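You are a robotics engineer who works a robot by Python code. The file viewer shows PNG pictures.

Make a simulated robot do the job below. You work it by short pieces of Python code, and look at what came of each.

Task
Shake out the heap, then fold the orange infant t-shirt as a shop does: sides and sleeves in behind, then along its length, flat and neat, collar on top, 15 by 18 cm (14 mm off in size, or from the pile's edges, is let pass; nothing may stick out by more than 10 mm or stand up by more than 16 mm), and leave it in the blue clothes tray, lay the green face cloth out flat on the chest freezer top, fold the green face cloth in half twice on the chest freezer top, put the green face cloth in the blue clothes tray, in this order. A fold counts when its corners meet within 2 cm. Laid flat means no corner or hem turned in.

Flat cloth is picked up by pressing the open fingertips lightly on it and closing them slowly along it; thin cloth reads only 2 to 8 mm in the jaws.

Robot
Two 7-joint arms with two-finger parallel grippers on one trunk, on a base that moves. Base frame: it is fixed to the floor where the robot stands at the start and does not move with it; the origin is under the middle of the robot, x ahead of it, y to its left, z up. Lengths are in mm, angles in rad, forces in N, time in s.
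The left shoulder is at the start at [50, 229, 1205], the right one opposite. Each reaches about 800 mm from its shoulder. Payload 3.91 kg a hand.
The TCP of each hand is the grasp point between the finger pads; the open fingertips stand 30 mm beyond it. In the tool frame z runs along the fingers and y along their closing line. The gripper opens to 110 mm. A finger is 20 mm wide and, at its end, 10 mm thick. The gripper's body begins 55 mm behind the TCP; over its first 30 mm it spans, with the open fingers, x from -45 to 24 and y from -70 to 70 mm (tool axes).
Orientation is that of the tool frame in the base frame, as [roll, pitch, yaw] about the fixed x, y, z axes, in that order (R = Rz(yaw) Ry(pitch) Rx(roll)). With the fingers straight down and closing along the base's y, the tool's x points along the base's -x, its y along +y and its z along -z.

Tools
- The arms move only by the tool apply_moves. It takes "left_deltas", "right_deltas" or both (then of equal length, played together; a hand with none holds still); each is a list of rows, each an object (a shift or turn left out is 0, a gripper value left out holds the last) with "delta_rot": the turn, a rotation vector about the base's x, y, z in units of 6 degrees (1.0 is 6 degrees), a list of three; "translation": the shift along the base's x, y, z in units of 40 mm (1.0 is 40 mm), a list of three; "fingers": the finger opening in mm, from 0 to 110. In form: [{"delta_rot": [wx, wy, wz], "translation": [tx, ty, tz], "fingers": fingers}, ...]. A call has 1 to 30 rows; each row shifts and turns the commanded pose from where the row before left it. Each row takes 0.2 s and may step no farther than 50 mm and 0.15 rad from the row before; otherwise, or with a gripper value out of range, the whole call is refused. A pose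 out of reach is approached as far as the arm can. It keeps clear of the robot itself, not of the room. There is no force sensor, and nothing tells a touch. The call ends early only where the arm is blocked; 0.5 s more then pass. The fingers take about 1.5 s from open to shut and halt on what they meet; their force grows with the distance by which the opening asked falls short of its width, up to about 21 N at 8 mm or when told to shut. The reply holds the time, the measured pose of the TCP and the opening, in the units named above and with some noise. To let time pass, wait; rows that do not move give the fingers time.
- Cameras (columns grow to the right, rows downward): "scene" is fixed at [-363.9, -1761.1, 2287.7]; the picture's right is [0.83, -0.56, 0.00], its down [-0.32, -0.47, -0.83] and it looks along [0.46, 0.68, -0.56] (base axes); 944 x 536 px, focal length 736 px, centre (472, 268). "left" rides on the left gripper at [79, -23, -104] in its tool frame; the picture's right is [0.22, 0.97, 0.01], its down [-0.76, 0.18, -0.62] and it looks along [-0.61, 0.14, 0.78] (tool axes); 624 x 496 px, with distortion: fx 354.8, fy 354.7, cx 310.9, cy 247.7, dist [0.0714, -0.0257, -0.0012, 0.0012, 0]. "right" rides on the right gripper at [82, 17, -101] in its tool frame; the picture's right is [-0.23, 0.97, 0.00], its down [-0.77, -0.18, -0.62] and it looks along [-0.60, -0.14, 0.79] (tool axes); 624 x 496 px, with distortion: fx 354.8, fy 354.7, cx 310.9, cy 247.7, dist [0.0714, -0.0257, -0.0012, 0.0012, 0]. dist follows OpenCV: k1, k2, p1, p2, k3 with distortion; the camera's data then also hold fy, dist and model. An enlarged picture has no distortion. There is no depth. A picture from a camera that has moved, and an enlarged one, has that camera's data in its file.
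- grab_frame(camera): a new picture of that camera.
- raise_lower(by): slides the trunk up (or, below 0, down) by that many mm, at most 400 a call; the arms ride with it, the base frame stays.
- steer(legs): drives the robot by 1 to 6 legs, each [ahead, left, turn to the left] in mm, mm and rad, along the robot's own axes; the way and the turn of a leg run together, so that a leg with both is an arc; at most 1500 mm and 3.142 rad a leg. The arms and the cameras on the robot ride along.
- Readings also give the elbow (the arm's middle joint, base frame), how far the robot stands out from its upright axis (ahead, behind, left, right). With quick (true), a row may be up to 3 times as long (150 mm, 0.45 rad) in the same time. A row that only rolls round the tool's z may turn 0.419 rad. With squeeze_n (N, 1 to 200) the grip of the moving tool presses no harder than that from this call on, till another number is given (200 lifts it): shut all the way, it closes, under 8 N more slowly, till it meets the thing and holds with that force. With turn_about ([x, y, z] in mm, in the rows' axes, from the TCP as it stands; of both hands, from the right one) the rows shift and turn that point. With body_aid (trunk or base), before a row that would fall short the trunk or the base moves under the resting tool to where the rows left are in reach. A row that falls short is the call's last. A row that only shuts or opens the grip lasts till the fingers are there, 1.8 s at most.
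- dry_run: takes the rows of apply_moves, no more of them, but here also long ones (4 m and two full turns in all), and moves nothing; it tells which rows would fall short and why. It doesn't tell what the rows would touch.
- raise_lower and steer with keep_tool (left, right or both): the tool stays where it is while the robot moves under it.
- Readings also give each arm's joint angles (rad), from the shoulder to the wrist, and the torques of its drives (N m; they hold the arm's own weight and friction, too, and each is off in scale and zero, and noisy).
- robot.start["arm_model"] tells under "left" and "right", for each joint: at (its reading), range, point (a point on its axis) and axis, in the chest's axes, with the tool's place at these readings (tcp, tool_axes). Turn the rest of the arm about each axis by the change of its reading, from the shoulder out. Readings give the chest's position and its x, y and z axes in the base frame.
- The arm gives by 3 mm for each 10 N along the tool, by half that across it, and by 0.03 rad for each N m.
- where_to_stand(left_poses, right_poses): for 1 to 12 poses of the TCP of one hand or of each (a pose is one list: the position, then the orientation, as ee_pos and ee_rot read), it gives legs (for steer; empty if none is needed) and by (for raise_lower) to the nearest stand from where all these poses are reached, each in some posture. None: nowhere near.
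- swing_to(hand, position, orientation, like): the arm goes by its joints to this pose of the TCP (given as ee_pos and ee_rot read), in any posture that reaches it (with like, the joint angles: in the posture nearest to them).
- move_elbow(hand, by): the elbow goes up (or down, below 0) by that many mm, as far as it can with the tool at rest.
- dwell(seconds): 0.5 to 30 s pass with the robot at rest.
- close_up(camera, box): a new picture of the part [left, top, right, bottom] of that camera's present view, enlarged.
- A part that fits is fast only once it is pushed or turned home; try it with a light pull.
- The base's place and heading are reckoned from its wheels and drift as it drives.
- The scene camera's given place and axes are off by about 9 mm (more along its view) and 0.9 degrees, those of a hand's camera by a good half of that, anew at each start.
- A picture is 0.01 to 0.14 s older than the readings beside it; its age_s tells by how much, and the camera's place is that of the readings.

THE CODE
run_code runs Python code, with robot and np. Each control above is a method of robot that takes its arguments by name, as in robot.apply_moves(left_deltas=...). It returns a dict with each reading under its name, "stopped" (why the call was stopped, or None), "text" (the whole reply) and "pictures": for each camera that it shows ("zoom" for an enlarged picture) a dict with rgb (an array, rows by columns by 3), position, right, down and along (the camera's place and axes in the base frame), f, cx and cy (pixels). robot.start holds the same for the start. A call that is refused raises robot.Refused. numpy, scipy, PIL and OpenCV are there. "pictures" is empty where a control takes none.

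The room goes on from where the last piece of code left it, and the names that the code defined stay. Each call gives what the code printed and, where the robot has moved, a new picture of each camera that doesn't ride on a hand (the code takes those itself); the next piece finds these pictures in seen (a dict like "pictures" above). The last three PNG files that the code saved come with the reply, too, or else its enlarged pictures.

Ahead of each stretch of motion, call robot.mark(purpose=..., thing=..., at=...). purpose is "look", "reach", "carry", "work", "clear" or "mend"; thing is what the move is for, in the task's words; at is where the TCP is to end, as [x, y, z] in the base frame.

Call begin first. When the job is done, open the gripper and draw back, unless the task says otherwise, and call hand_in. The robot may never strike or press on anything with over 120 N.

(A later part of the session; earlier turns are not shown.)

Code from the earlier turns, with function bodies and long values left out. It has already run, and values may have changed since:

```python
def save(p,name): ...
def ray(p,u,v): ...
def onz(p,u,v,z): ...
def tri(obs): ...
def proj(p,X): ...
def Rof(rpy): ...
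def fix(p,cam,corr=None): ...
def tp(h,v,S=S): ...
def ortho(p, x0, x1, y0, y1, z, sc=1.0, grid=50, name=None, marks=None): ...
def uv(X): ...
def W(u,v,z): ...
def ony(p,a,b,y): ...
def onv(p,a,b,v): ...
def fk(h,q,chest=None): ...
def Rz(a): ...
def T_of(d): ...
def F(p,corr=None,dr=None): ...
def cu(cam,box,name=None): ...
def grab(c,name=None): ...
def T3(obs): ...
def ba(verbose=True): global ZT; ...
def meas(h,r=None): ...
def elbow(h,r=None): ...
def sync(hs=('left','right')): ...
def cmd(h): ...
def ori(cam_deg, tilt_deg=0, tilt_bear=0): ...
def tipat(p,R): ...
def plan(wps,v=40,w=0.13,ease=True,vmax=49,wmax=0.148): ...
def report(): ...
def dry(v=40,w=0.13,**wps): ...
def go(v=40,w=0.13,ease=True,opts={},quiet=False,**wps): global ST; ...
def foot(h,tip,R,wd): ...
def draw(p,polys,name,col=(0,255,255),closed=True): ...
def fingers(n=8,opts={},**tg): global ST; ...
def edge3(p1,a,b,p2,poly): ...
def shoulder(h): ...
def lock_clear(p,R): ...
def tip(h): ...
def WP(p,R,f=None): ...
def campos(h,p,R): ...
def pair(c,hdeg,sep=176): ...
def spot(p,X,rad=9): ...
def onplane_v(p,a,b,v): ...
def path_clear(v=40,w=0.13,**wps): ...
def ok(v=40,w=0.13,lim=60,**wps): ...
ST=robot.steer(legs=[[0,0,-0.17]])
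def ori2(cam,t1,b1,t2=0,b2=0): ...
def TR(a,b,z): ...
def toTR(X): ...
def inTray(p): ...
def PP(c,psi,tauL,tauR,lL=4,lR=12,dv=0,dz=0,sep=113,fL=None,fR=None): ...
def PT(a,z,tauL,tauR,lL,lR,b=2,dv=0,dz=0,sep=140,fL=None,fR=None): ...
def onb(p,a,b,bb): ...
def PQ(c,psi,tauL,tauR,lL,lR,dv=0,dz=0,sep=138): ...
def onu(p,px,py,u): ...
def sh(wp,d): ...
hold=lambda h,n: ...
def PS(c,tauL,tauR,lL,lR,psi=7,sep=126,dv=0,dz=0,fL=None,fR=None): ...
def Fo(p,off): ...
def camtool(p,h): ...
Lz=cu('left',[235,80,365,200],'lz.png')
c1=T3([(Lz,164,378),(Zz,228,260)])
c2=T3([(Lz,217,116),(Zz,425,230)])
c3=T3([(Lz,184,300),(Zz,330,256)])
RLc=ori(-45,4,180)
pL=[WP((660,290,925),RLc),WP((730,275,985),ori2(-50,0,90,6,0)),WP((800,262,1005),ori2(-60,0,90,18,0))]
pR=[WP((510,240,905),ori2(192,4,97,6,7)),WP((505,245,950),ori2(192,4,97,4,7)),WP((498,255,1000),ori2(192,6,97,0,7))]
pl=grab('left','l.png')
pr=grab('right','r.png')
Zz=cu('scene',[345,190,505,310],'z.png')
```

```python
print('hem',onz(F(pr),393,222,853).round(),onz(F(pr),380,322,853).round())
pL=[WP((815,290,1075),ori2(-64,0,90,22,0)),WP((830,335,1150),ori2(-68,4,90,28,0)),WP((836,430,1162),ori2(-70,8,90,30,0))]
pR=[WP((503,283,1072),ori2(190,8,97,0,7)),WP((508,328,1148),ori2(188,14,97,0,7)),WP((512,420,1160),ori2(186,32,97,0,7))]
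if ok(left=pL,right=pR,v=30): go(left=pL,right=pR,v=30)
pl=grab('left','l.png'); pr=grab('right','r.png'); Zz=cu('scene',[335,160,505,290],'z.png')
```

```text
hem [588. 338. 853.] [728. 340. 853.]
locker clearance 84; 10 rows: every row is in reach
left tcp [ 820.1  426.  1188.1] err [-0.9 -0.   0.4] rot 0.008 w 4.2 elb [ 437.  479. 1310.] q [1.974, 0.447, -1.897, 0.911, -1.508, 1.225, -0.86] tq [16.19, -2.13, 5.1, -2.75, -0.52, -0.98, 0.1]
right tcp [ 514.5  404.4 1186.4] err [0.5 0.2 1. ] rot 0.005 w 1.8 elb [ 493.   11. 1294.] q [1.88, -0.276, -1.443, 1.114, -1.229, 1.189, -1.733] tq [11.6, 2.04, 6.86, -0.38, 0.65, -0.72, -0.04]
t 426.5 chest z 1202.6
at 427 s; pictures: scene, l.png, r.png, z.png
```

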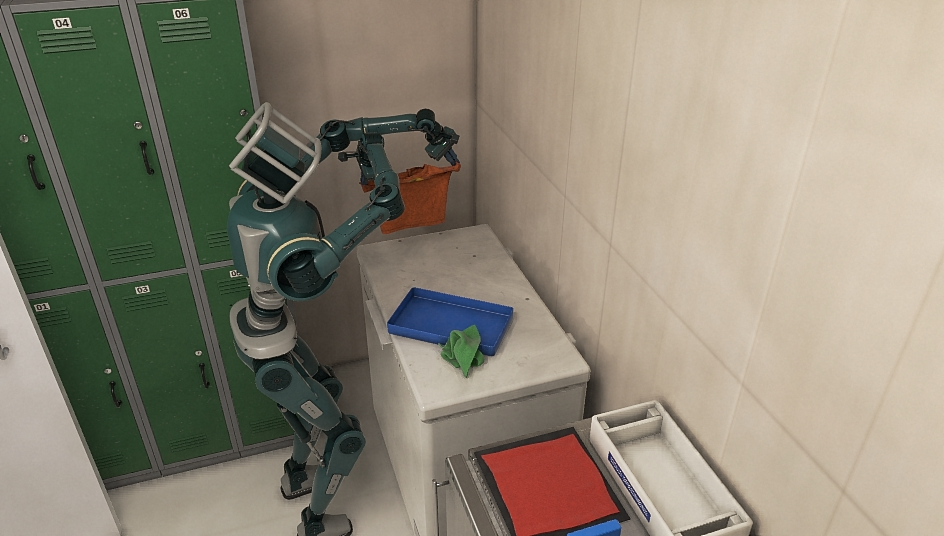

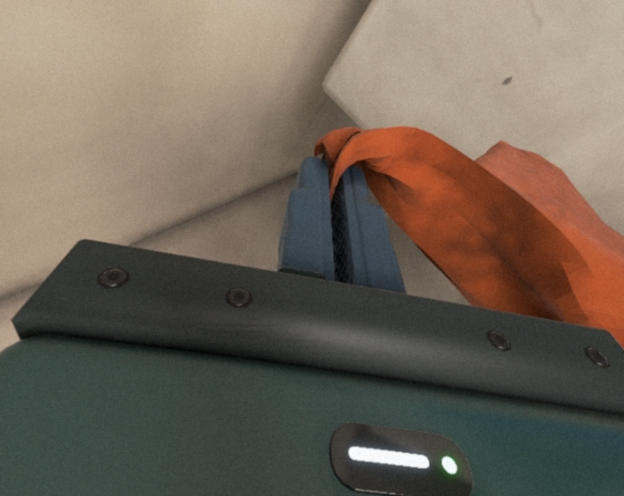

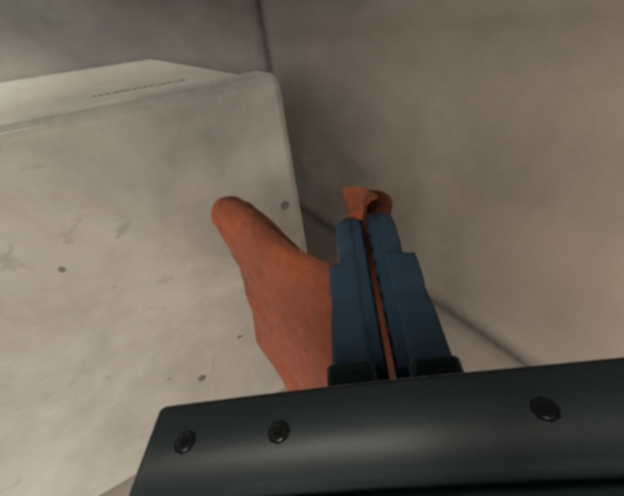

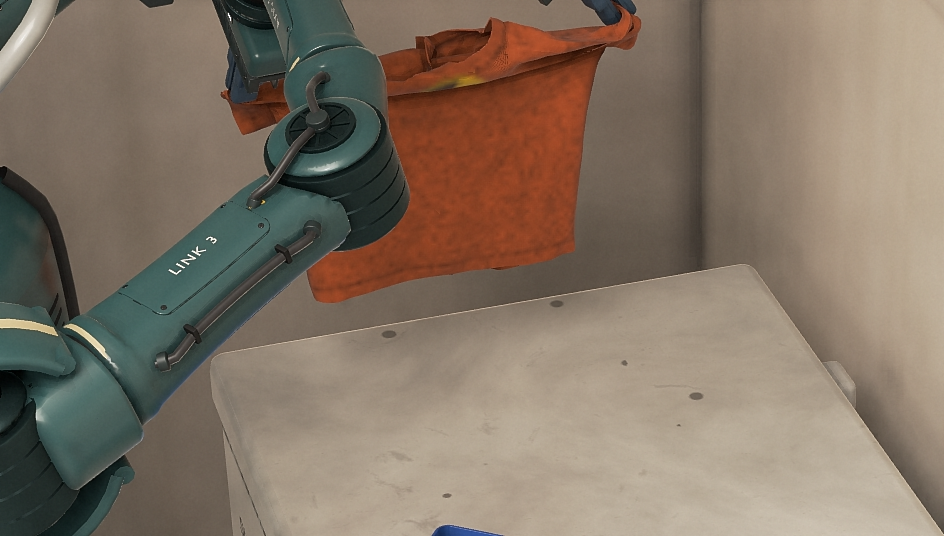

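```python
print(T3([(Zz,574,250),(pl,501,142)]),T3([(Zz,318,300),(pr,222,200)]))
```

```text
(array([784.6, 416.1, 959.1]), [2.7, 2.7]) (array([555.3, 404.9, 962.4]), [5.0, 5.0])
at 427 s; pictures: none, as the robot has not moved
```

```python
pL=[WP((836,488,1095),ori2(-70,12,90,30,0)),WP((836,496,1046),ori2(-70,12,90,30,0)),WP((838,440,985),ori2(-70,8,90,30,0)),WP((842,345,912),ori2(-70,4,90,28,0)),WP((846,282,872),ori2(-70,0,90,28,0))]
pR=[WP((514,478,1095),ori2(186,46,97,0,7)),WP((514,486,1046),ori2(186,48,97,0,7)),WP((515,430,985),ori2(186,36,97,0,7)),WP((516,335,912),ori2(186,16,97,0,7)),WP((517,272,872),ori2(186,6,97,0,7))]
if ok(left=pL,right=pR,v=28): go(left=pL,right=pR,v=28)
pl=grab('left','l.png'); pr=grab('right','r.png'); Zz=cu('scene',[355,210,505,305],'z.png')
```

```text
locker clearance 73; 16 rows: every row is in reach
left tcp [830.6 279.5 897. ] err [-1.4 -2.5 -1.5] rot 0.003 w 4.2 elb [ 483.  400. 1163.] q [1.461, 0.169, -1.934, 0.785, -1.689, 0.813, -0.546] tq [18.94, 0.25, 4.97, -2.21, -0.49, -0.85, 0.14]
right tcp [519.  269.1 902.4] err [1.6 0.2 0.6] rot 0.008 w 1.8 elb [ 522.  -24. 1213.] q [1.63, -0.154, -2.002, 1.438, -1.443, 1.045, -1.599] tq [11.07, -0.97, 6.74, 0.22, 0.7, -0.2, -0.1]
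t 431.9 chest z 1203.4
at 432 s; pictures: scene, l.png, r.png, z.png
```

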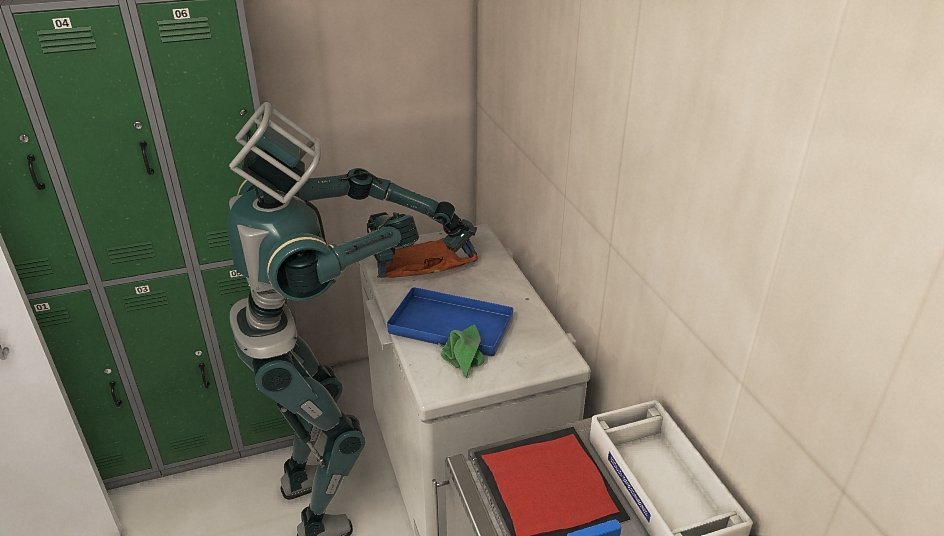

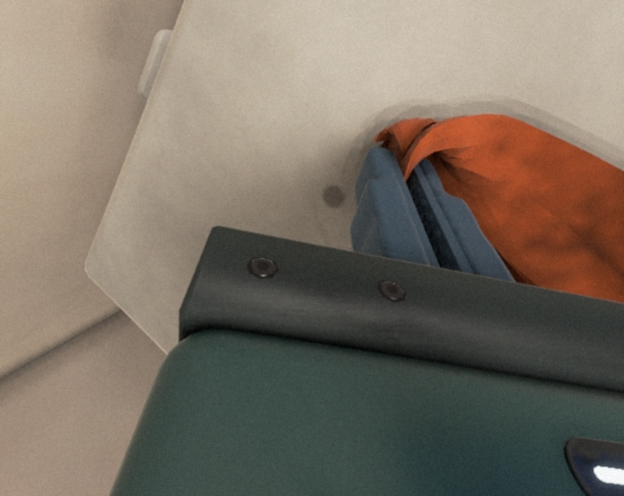

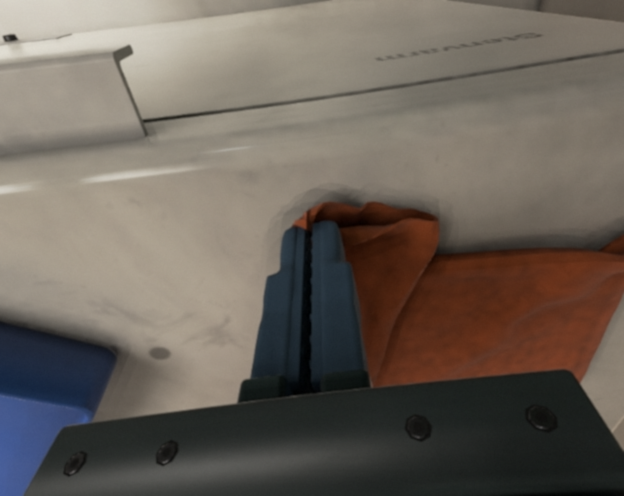

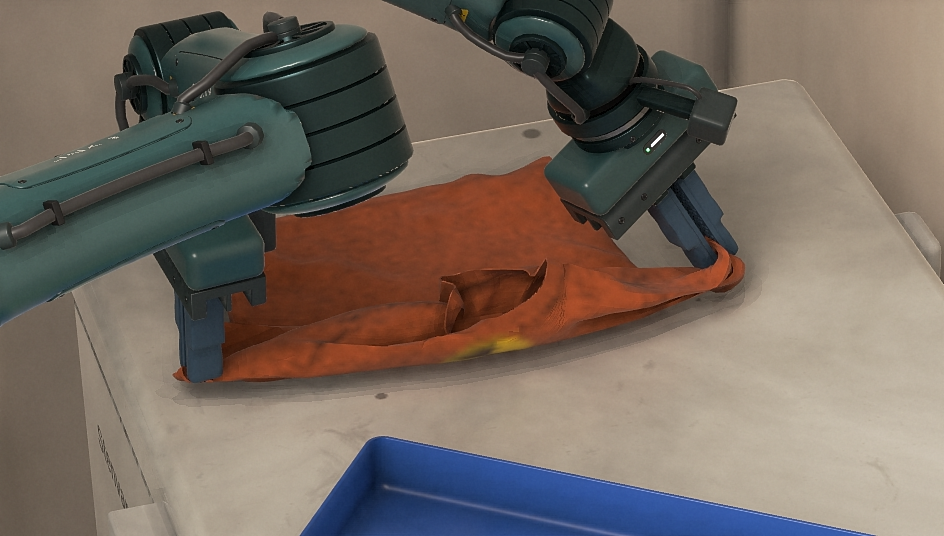

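```python
Rl_=cmd('left')[1]; Rr_=cmd('right')[1]
pL=[WP((843,282,866),Rl_),WP((846,282,866),Rl_,24),WP((850,280,900),Rl_,28),WP((800,295,980),ori2(-35,0,90,14,0),36),WP((755,305,1000),ori2(0,0,90,2,0),40)]
pR=[WP((519,272,864),Rr_),WP((517,272,864),Rr_,22),WP((514,272,900),Rr_,26),WP((550,290,970),ori2(184,8,97,4,7),36),WP((585,300,995),ori2(182,8,97,6,7),40)]
if ok(left=pL,right=pR,v=[10,1.1,20,32,32],w=0.14): go(left=pL,right=pR,v=[10,1.1,20,32,32],w=0.14)
pl=grab('left'); pr=grab('right'); Zz=cu('scene',[355,210,505,305],'z.png')
a2=ortho(F(pr),470,890,130,530,860,2.0,grid=50,name='o2.png'); a3=ortho(F(pl),470,890,130,530,860,2.0,grid=50,name='o3.png')
```

```text
locker clearance 97; 16 rows: every row is in reach
left tcp [ 753.4  304.2 1028.8] err [-0.5 -0.8 -1.2] rot 0.009 w 39.8 elb [ 475.  431. 1245.] q [1.728, 0.272, -1.869, 0.913, -1.318, 1.435, 0.504] tq [16.87, 0.17, 4.89, -1.58, -0.08, -0.01, 0.18]
right tcp [ 582.5  295.2 1024.9] err [ 0.1 -0.3  0.4] rot 0.007 w 38.9 elb [ 516.  -25. 1266.] q [1.796, -0.152, -1.824, 1.271, -1.335, 1.211, -1.703] tq [13.06, 1.83, 6.42, -1.55, -0.05, -0.33, -0.09]
t 435.9 chest z 1202.9
at 436 s; pictures: scene, z.png, o2.png, o3.png
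```

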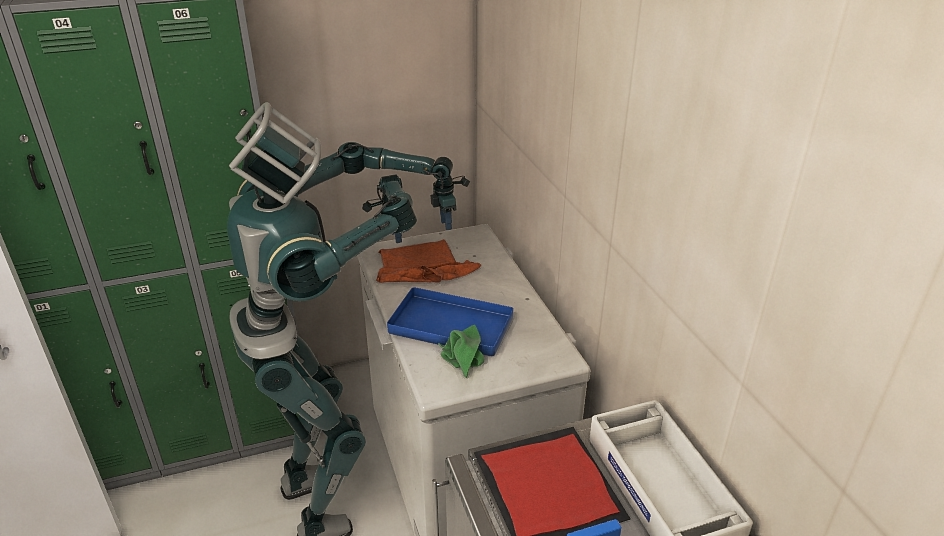

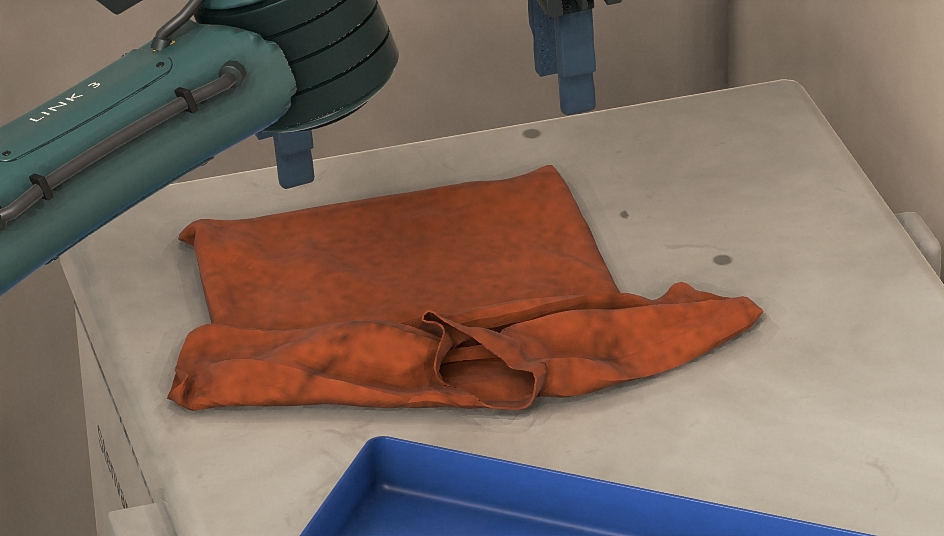

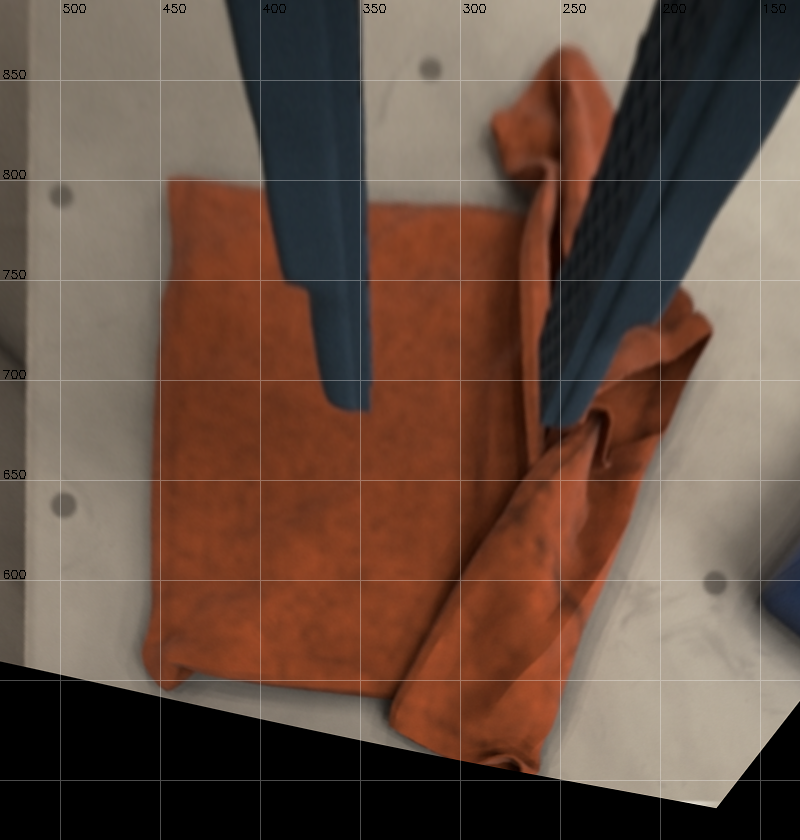

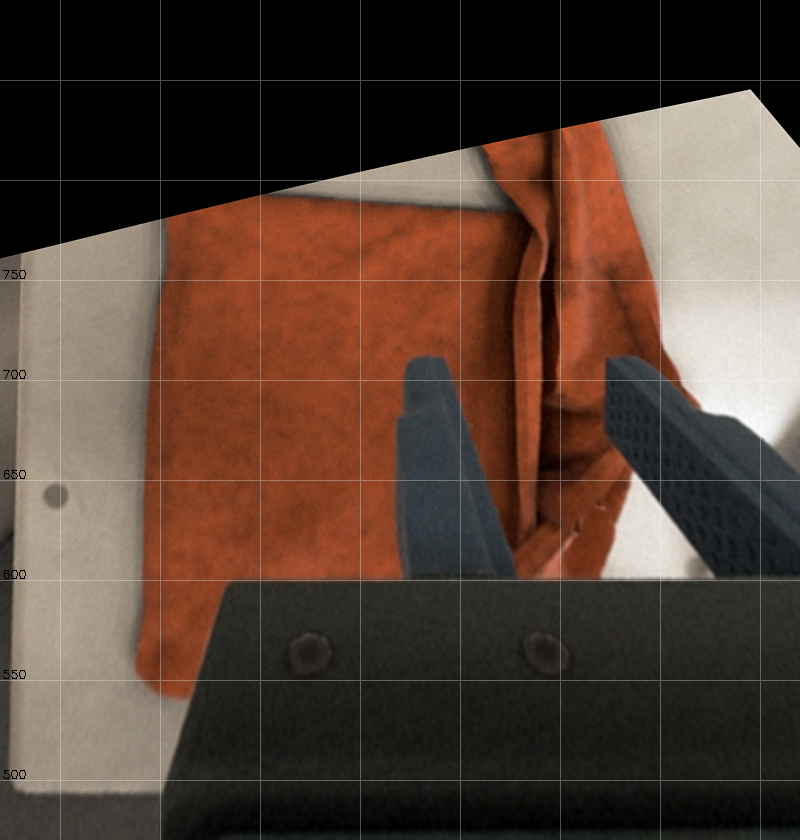

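```python
Rz_=cu('right',[130,60,400,300],'rz.png'); Lz=cu('left',[330,0,560,200],'lz.png'); Zz=cu('scene',[400,252,460,290],'z.png')
```

```text
at 436 s; pictures: rz.png, lz.png, z.png
```

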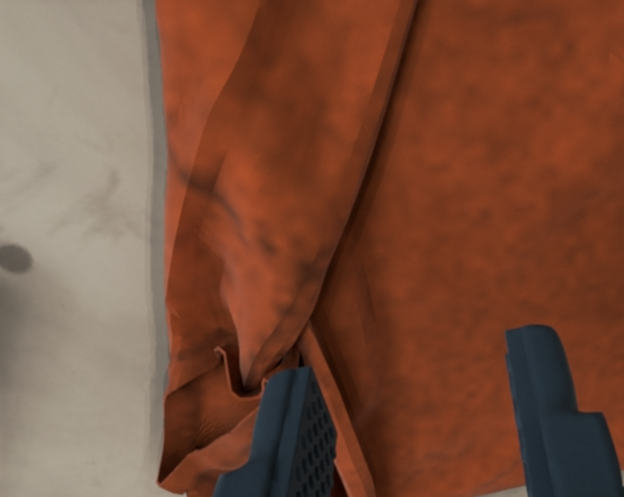

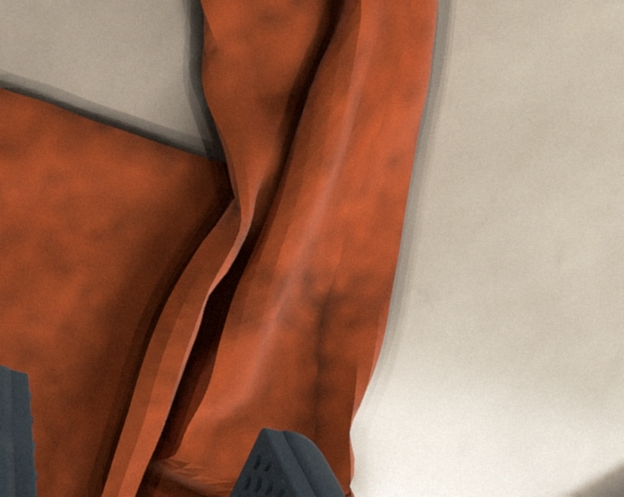

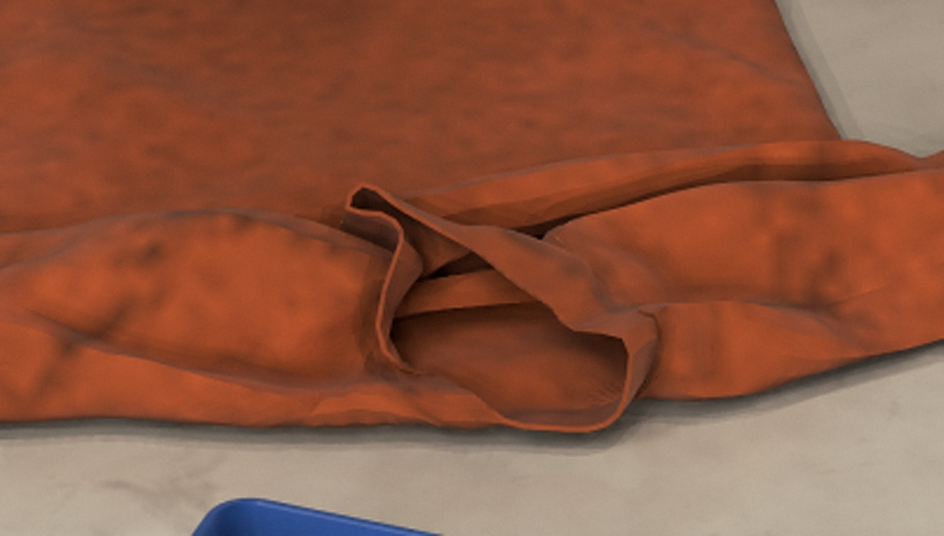

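```python
RLe=ori2(14,0,90,4,0); RRe=ori2(162,0,90,5,-18)
qL=np.array([753,211,849.5]); qR=np.array([617,234,852.])
pL=[WP((754,250,945),ori2(8,0,90,3,0),36),WP(qL+[0,0,42],RLe,34)]
pR=[WP((604,262,940),ori2(170,3,97,5,0),36),WP(qR+[0,0,42],RRe,34)]
if ok(left=pL,right=pR,v=30): go(left=pL,right=pR,v=30)
pl=grab('left'); pr=grab('right')
draw(pl,foot('left',qL+[0,0,6],RLe,34),'l.png'); draw(pr,foot('right',qR+[0,0,5],RRe,34),'r.png')
```

```text
locker clearance 98; 6 rows: every row is in reach
left tcp [750.6 210.2 919.6] err [-0.3 -0.8 -1.8] rot 0.009 w 34.1 elb [ 492.  360. 1198.] q [1.585, 0.035, -2.039, 0.808, -1.276, 1.194, 0.874] tq [17.48, 0.7, 4.23, -2.13, -0.22, -0.12, 0.15]
right tcp [614.  234.3 922.9] err [-0.5 -0.5 -1. ] rot 0.001 w 34.1 elb [ 523.  -31. 1221.] q [1.66, -0.133, -2.014, 1.21, -1.403, 1.192, -1.426] tq [14.25, 0.39, 5.9, -1.48, -0.1, -0.17, -0.1]
t 437.8 chest z 1202.5
at 438 s; pictures: scene, l.png, r.png
```

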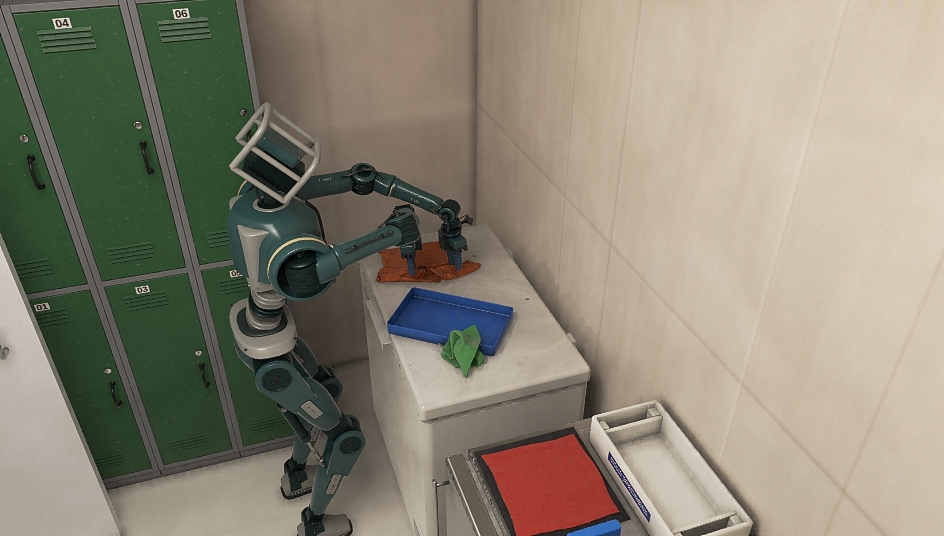

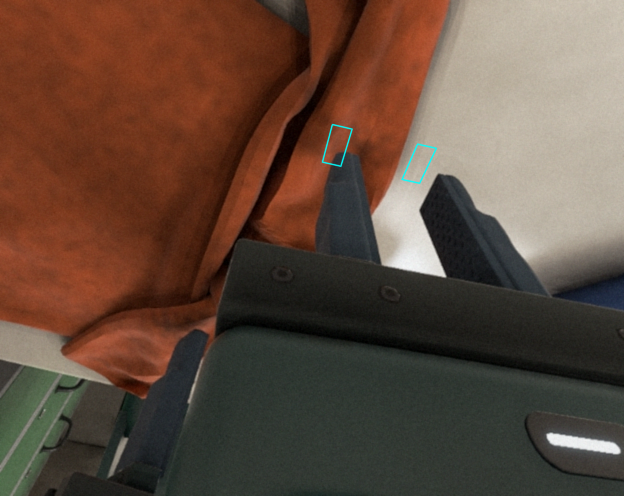

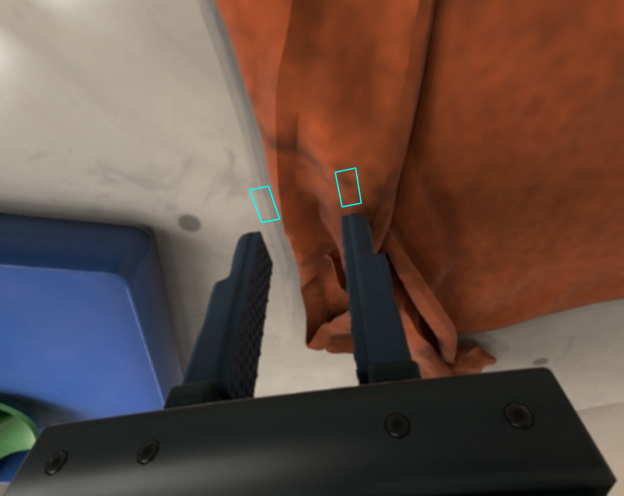

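```python
qL=np.array([753,209,850.5]); qR=np.array([616,231,852.5])
go(left=[WP(qL+[0,0,14],RLe,34),WP(qL,RLe,34)],right=[WP(qR+[0,0,14],RRe,34),WP(qR,RRe,34)],v=[18,9],quiet=True)
fingers(6,left=0,right=0)
pL=[WP((760,208,900),ori2(10,4,-90,6,0)),WP((772,200,935),ori2(6,8,-90,8,0)),WP((776,182,895),ori2(6,10,-90,8,0))]
pR=[WP((619,216,900),ori2(172,2,-90,5,0)),WP((626,192,935),ori2(184,6,-90,5,0)),WP((629,170,895),ori2(186,8,-90,5,0))]
if min(ST['left_gripper_width'],ST['right_gripper_width'])>1 and ok(left=pL,right=pR,v=18): go(left=pL,right=pR,v=18)
pl=grab('left','l.png'); pr=grab('right','r.png'); Zz=cu('scene',[355,210,505,305],'z.png')
```

```text
left tcp [750.3 208.4 879.8] err [-0.6 -0.6 -0.6] rot 0.005 w 2.4 elb [ 491.  349. 1171.] q [1.492, -0.003, -2.049, 0.717, -1.293, 1.141, 0.846] tq [16.43, -0.85, 3.57, -1.94, -0.15, -0.14, 0.16]
right tcp [613.9 233.  886.1] err [0.4 1.2 3.7] rot 0.005 w 3.3 elb [ 521.  -23. 1201.] q [1.593, -0.161, -2.072, 1.161, -1.431, 1.133, -1.426] tq [10.24, -0.05, 3.58, -0.56, 0.17, -0.1, -0.12]
t 442.7 chest z 1204.4
locker clearance 106; 9 rows: every row is in reach
left tcp [771.4 186.6 923.5] err [-0.5 -0.6 -0.8] rot 0.009 w 2.4 elb [ 491.  362. 1185.] q [1.532, 0.044, -1.932, 0.752, -1.258, 1.082, 0.663] tq [17.75, 0.38, 4.51, -1.5, -0.02, -0.11, 0.16]
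right tcp [626.1 173.8 924.9] err [-0.3 -0.4  0.3] rot 0.005 w 3.3 elb [ 530.  -63. 1232.] q [1.689, -0.028, -2.051, 1.309, -1.429, 1.267, -1.855] tq [14.44, 0.66, 5.86, -1.5, -0.05, 0.01, -0.15]
t 445.6 chest z 1204.3
at 446 s; pictures: scene, l.png, r.png, z.png
```

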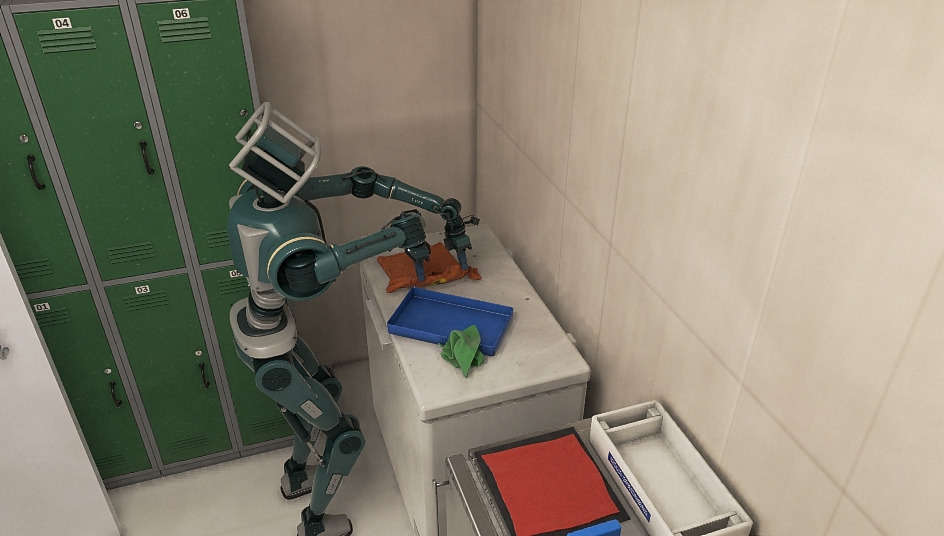

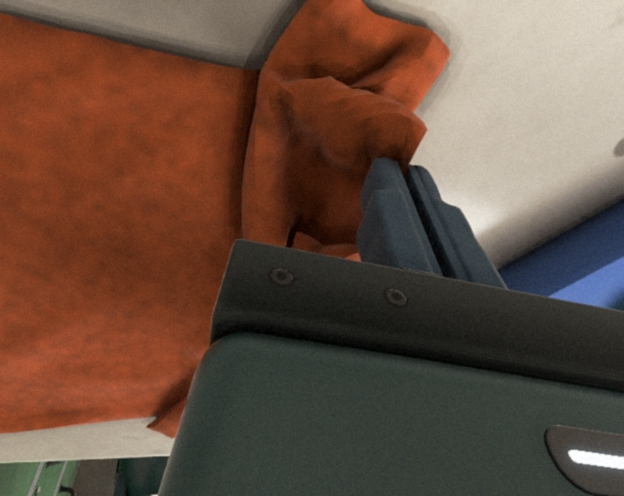

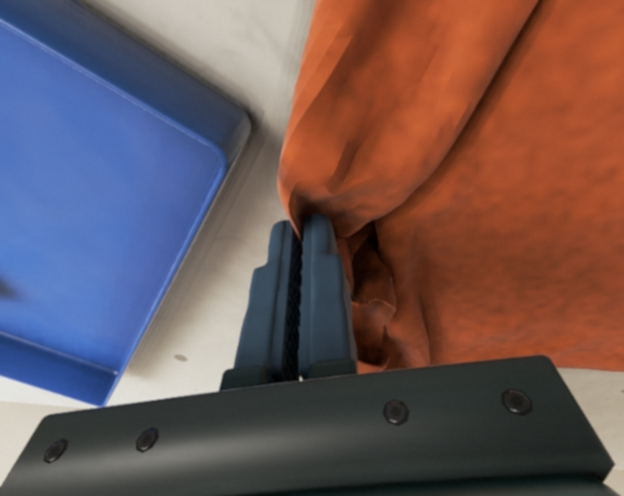

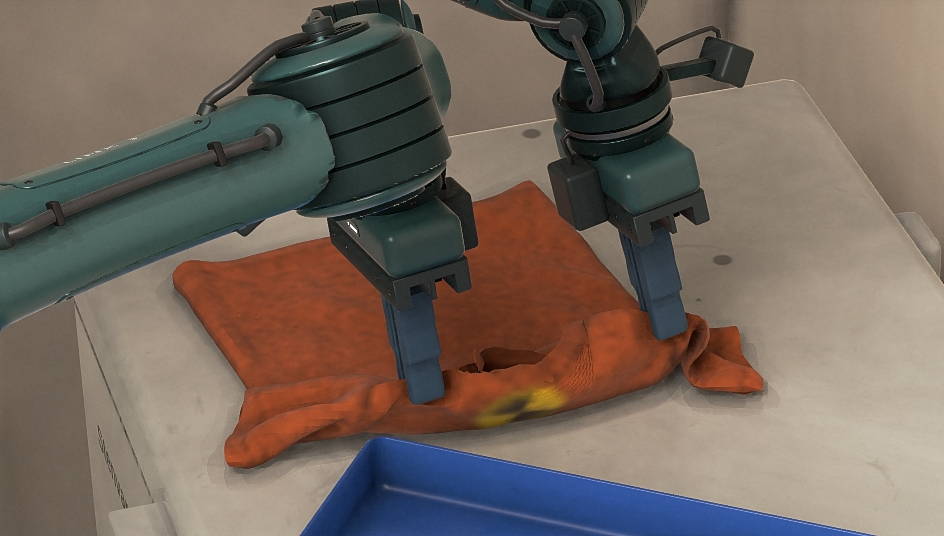

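```python
Rl_=cmd('left')[1]; Rr_=cmd('right')[1]
pL=[WP((775,180,866),Rl_),WP((775,178,866),Rl_,22),WP((775,174,900),Rl_,26),WP((795,160,960),ori2(6,0,-90,14,0),40)]
pR=[WP((628,171,868),Rr_),WP((628,171,868),Rr_,18),WP((626,170,900),Rr_,24),WP((590,170,965),ori2(184,0,-90,5,0),40)]
if ok(left=pL,right=pR,v=[16,1.0,20,30]): go(left=pL,right=pR,v=[16,1.0,20,30])
pl=grab('left','l.png'); pr=grab('right','r.png'); Zz=cu('scene',[380,245,490,305],'z.png')
```

```text
locker clearance 109; 10 rows: every row is in reach
left tcp [787.7 159.4 989. ] err [-0.  -0.6 -0.1] rot 0.005 w 40.0 elb [ 492.  318. 1222.] q [1.662, -0.099, -1.983, 0.681, -1.339, 1.192, 0.777] tq [16.68, 0.17, 3.78, -2.39, -0.24, -0.21, 0.11]
right tcp [586.9 169.4 994.5] err [-0.5 -0.6 -0.4] rot 0.009 w 40.0 elb [ 526. -110. 1281.] q [1.854, 0.126, -1.958, 1.616, -1.381, 1.222, -1.702] tq [12.76, 0.96, 6.33, -1.86, -0.03, -0.12, -0.15]
t 448.8 chest z 1202.0
at 449 s; pictures: scene, l.png, r.png, z.png
```

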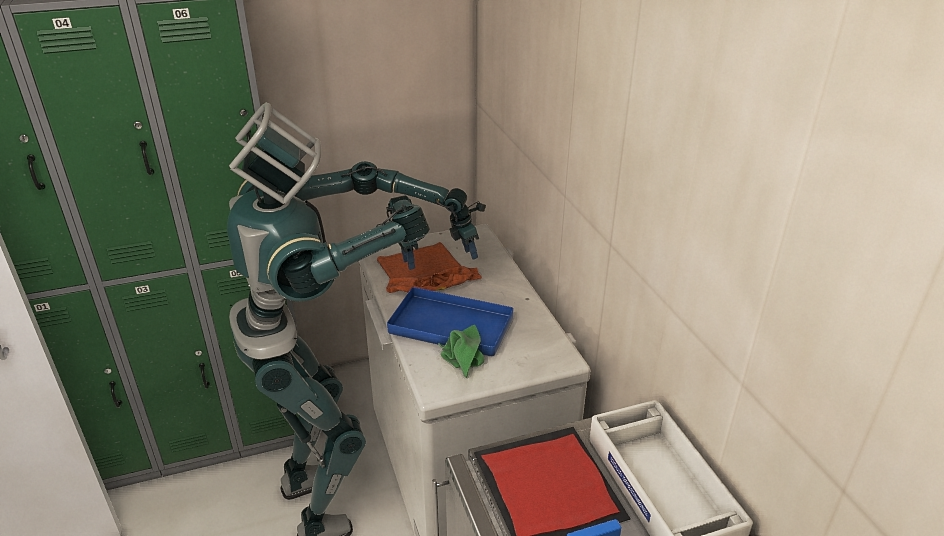

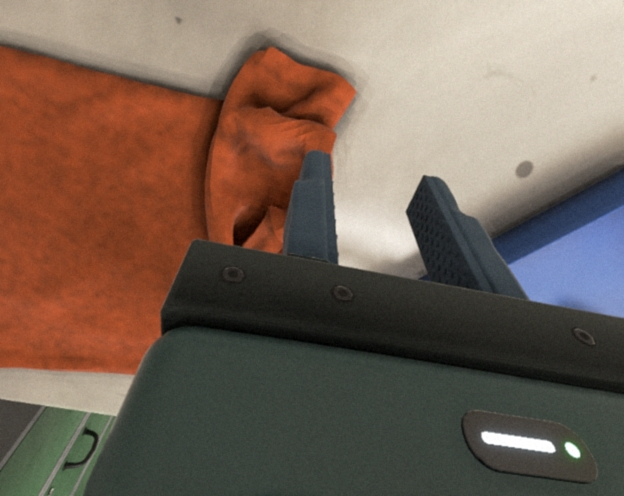

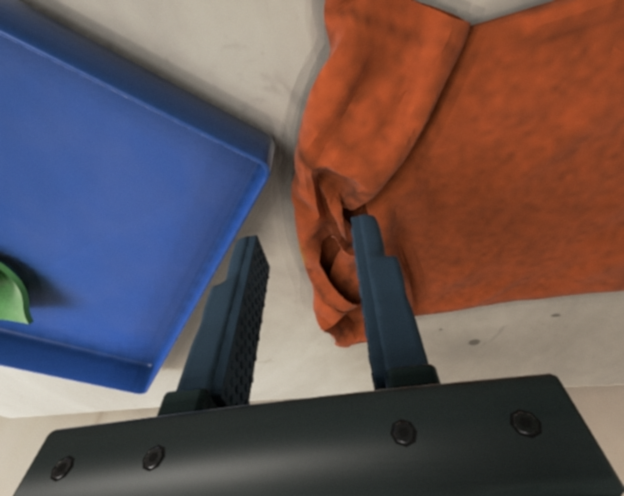

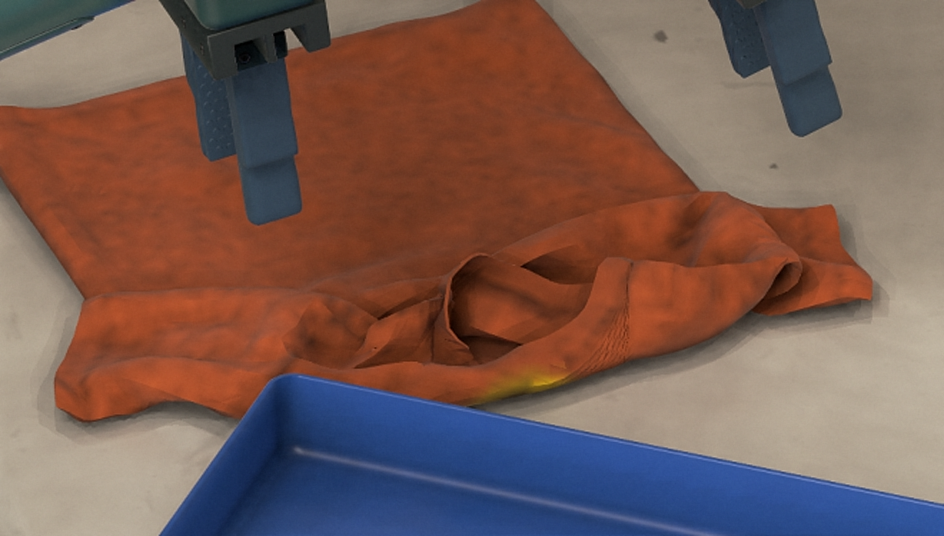

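```python
Zz=cu('scene',[360,230,500,305],'z.png')
a1=ortho(F(Zz),480,890,130,500,853,2.0,grid=50,name='o1.png')
```

```text
at 449 s; pictures: z.png, o1.png
```

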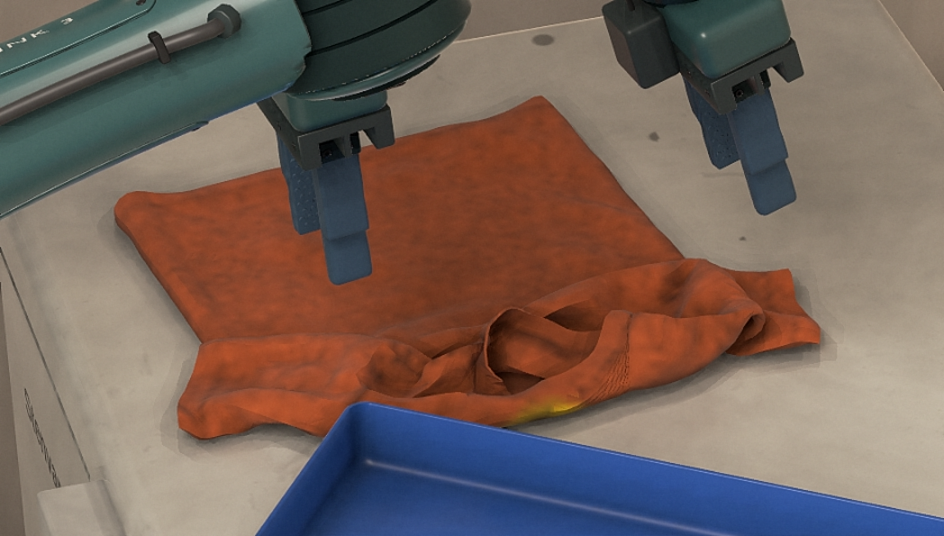

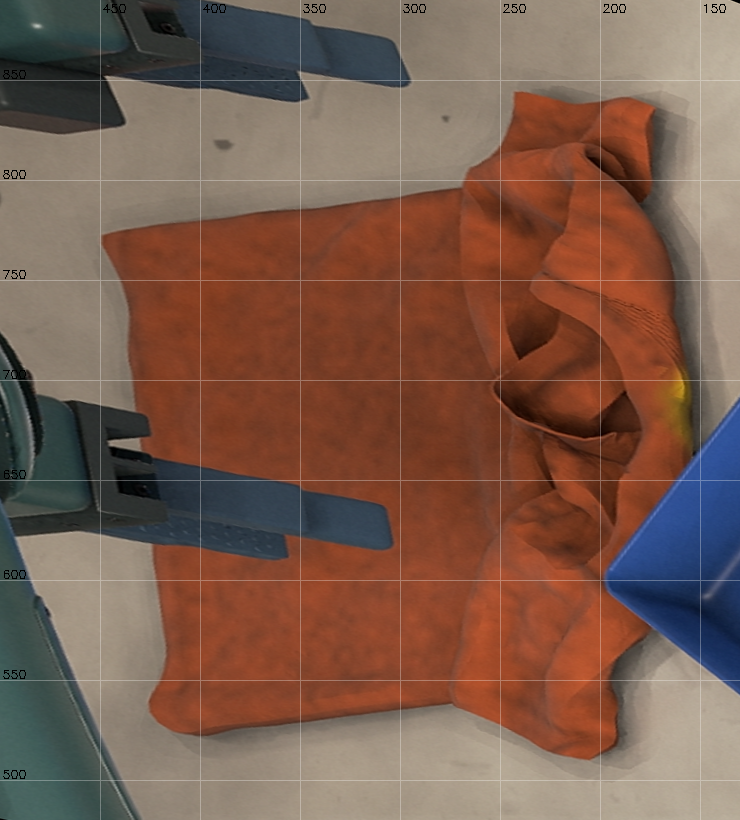

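```python
RLf=ori2(-83,8,97,2,7); RRn=ori2(97,23,97,3,7)
qL=np.array([765,420,850.]); qR=np.array([538,391,856.])
pL=[WP((782,290,955),ori2(-40,4,97,7,0),40),WP(qL+[0,-6,38],RLf,38)]
pR=[WP((562,280,955),ori2(140,12,97,4,0),40),WP(qR+[0,-8,36],RRn,38)]
if ok(left=pL,right=pR,v=34,w=0.145): go(left=pL,right=pR,v=34,w=0.145)
pl=grab('left'); pr=grab('right')
draw(pl,foot('left',qL+[0,0,2],RLf,38),'l.png'); draw(pr,foot('right',qR,RRn,38),'r.png')
```

```text
locker clearance 96; 13 rows: every row is in reach
left tcp [763.8 409.  916.9] err [-0.7 -0.7 -0.8] rot 0.006 w 37.8 elb [ 475.  439. 1184.] q [1.536, 0.297, -1.976, 0.695, -1.415, 1.3, -1.147] tq [17.86, 0.35, 3.61, -1.62, -0.23, -0.11, 0.15]
right tcp [537.4 371.2 918.8] err [-0.5  0.  -0.8] rot 0.005 w 38.7 elb [ 505.   18. 1203.] q [1.597, -0.3, -1.995, 1.175, -1.342, 0.778, -0.182] tq [13.08, 0.98, 6.14, -1.09, -0.06, -0.66, -0.08]
t 451.8 chest z 1203.0
at 452 s; pictures: scene, l.png, r.png
```

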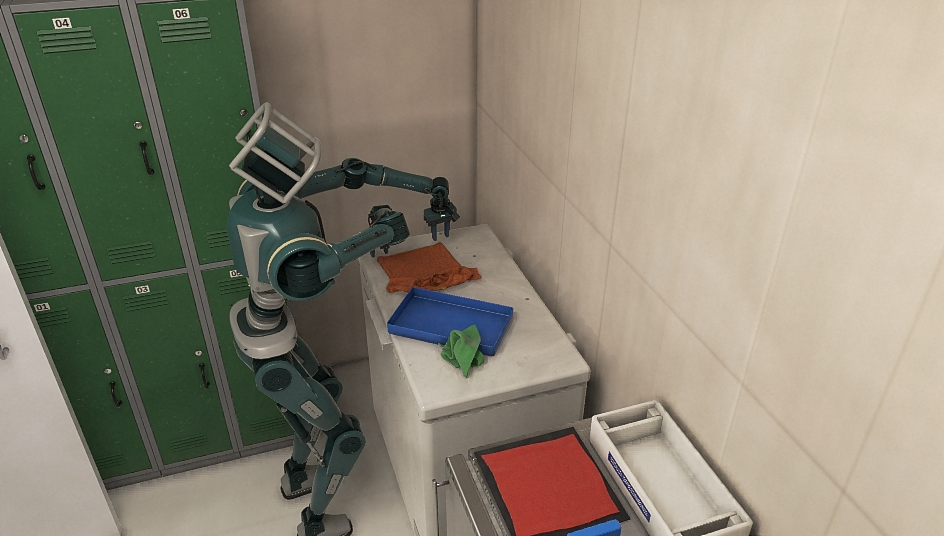

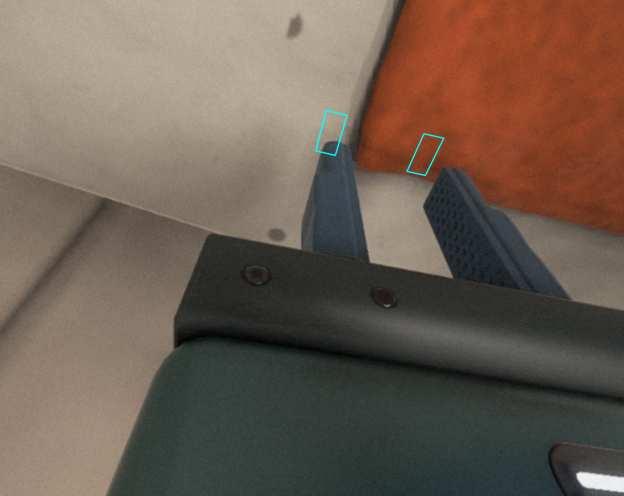

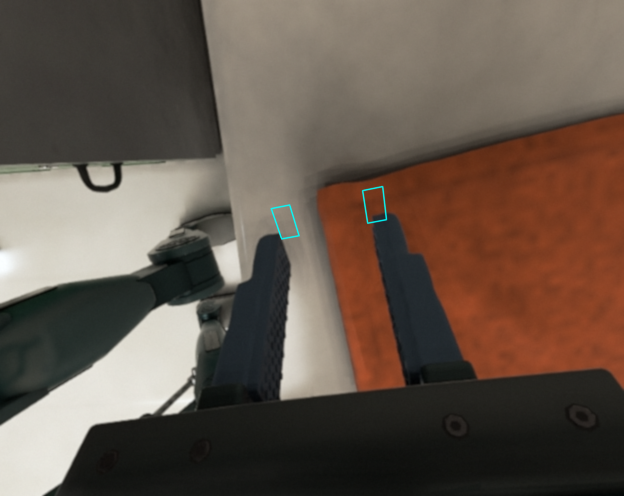

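```python
qL=np.array([765,415,849.5]); qR=np.array([542,387,856.])
go(left=[WP(qL+[0,0,13],RLf,38),WP(qL,RLf,38)],right=[WP(qR+[0,0,13],RRn,38),WP(qR,RRn,38)],v=[18,9],quiet=True)
fingers(7,left=0,right=0)
pL=[WP((768,400,905),ori2(-83,10,97,5,7)),WP((778,320,1040),ori2(-83,12,97,14,7)),WP((792,262,1150),ori2(-83,14,97,24,7)),WP((800,235,1215),ori2(-84,14,97,32,6))]
pR=[WP((545,372,908),ori2(97,24,97,3,7)),WP((556,294,1040),ori2(97,22,97,3,7)),WP((570,238,1150),ori2(97,20,97,3,7)),WP((578,213,1215),ori2(96,20,97,3,7))]
if min(ST['left_gripper_width'],ST['right_gripper_width'])>1 and ok(left=pL,right=pR,v=34): go(left=pL,right=pR,v=34)
Zz=cu('scene',[345,150,545,305],'z.png'); pl=grab('left','l.png'); pr=grab('right','r.png')
```

```text
left tcp [763.2 409.5 879.6] err [-1.3 -1.3  0.4] rot 0.003 w 2.2 elb [ 477.  425. 1159.] q [1.45, 0.248, -1.972, 0.583, -1.419, 1.257, -1.19] tq [17.17, -0.34, 3.07, -2.02, -0.31, -0.54, 0.17]
right tcp [542.9 374.8 884.2] err [ 0.9 -0.4  0.6] rot 0.006 w 3.1 elb [ 501.   23. 1169.] q [1.48, -0.319, -1.991, 1.079, -1.419, 0.777, -0.223] tq [10.71, -1.54, 5.63, 0.47, 0.46, -0.31, -0.09]
t 456.0 chest z 1203.4
locker clearance 94; 14 rows: right hand would fall short: row 12, 13 (row 12: the arm would meet the other arm; short by 16.0 mm and 0.0 rad; another posture of the arm reaches the last pose; with body_aid the robot looks for a place from which the rows are in reach)
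at 456 s; pictures: scene, z.png, l.png, r.png
```

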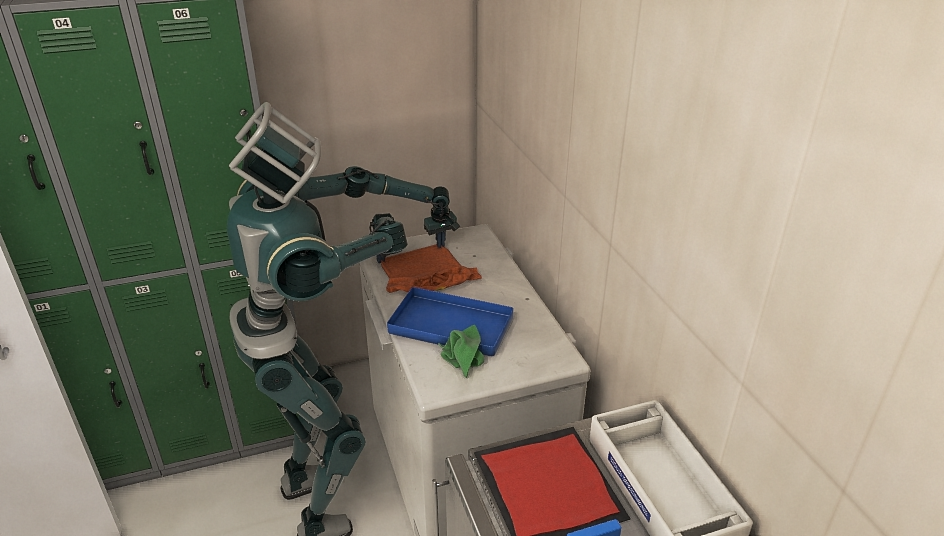

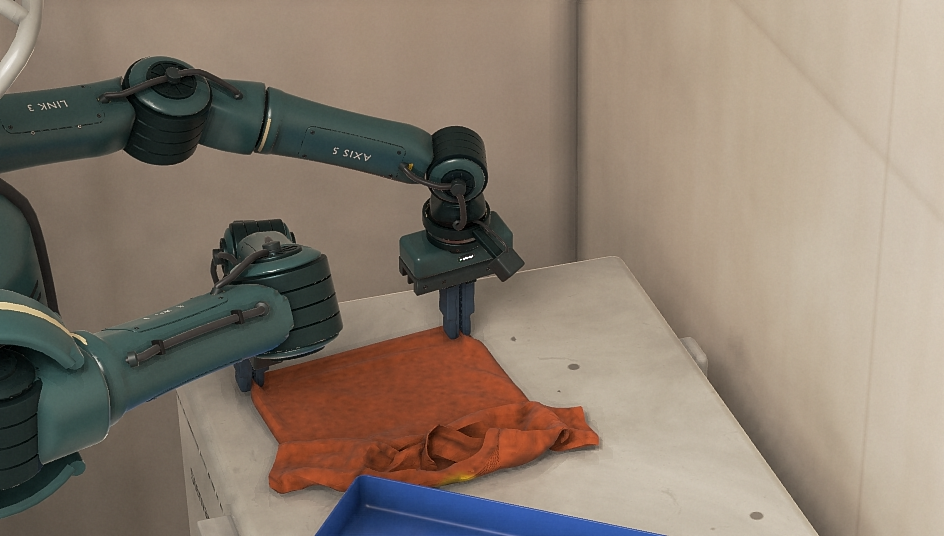

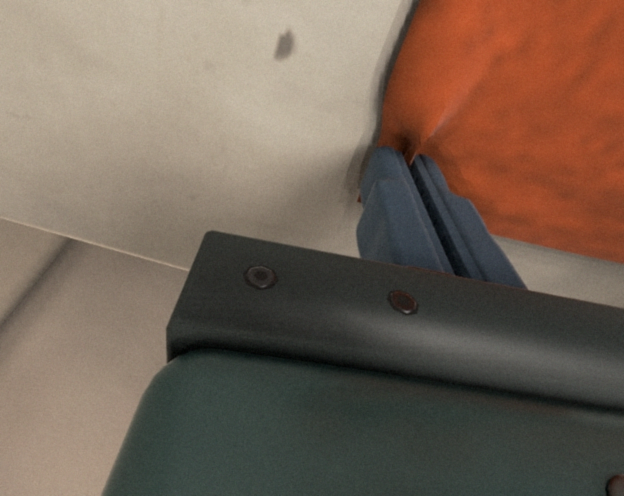

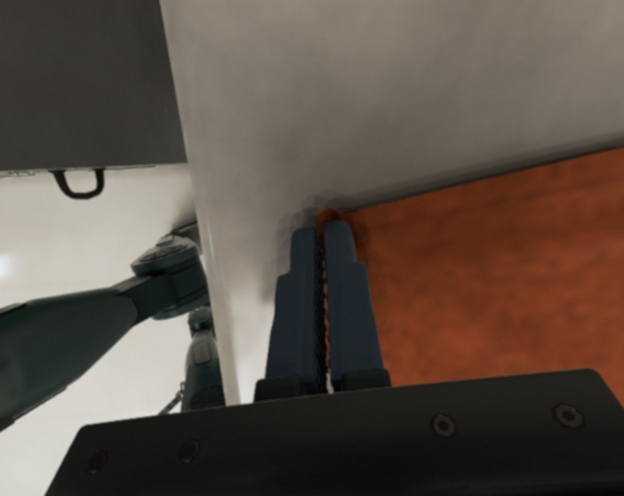

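```python
pL=[WP((766,400,905),ori2(-83,6,97,5,7)),WP((776,320,1040),ori2(-83,0,97,12,7)),WP((790,262,1150),ori2(-83,-6,97,20,7)),WP((798,235,1215),ori2(-84,-8,97,27,6))]
pR=[WP((547,372,908),ori2(97,24,97,5,7)),WP((558,294,1040),ori2(97,22,97,9,7)),WP((572,238,1150),ori2(97,22,97,13,7)),WP((580,213,1215),ori2(96,22,97,15,7))]
if ok(left=pL,right=pR,v=34): go(left=pL,right=pR,v=34)
Zz=cu('scene',[345,150,545,305],'z.png'); pl=grab('left','l.png'); pr=grab('right','r.png')
```

```text
locker clearance 89; 13 rows: every row is in reach
left tcp [ 783.1  237.  1241.2] err [-0.9 -0.6 -0.2] rot 0.006 w 2.2 elb [ 449.  415. 1341.] q [2.053, 0.23, -1.768, 0.972, -1.353, 1.321, -0.824] tq [15.39, 1.4, 5.02, -2.65, -0.35, -0.64, 0.09]
right tcp [ 573.6  200.6 1242.4] err [-0.2 -0.5  0.6] rot 0.008 w 2.9 elb [ 481. -168. 1372.] q [2.168, 0.305, -1.614, 1.637, -1.148, 1.234, -0.215] tq [11.65, 1.19, 6.33, -2.8, -0.06, -0.65, -0.06]
t 459.2 chest z 1203.1
at 460 s; pictures: scene, z.png, l.png, r.png
```

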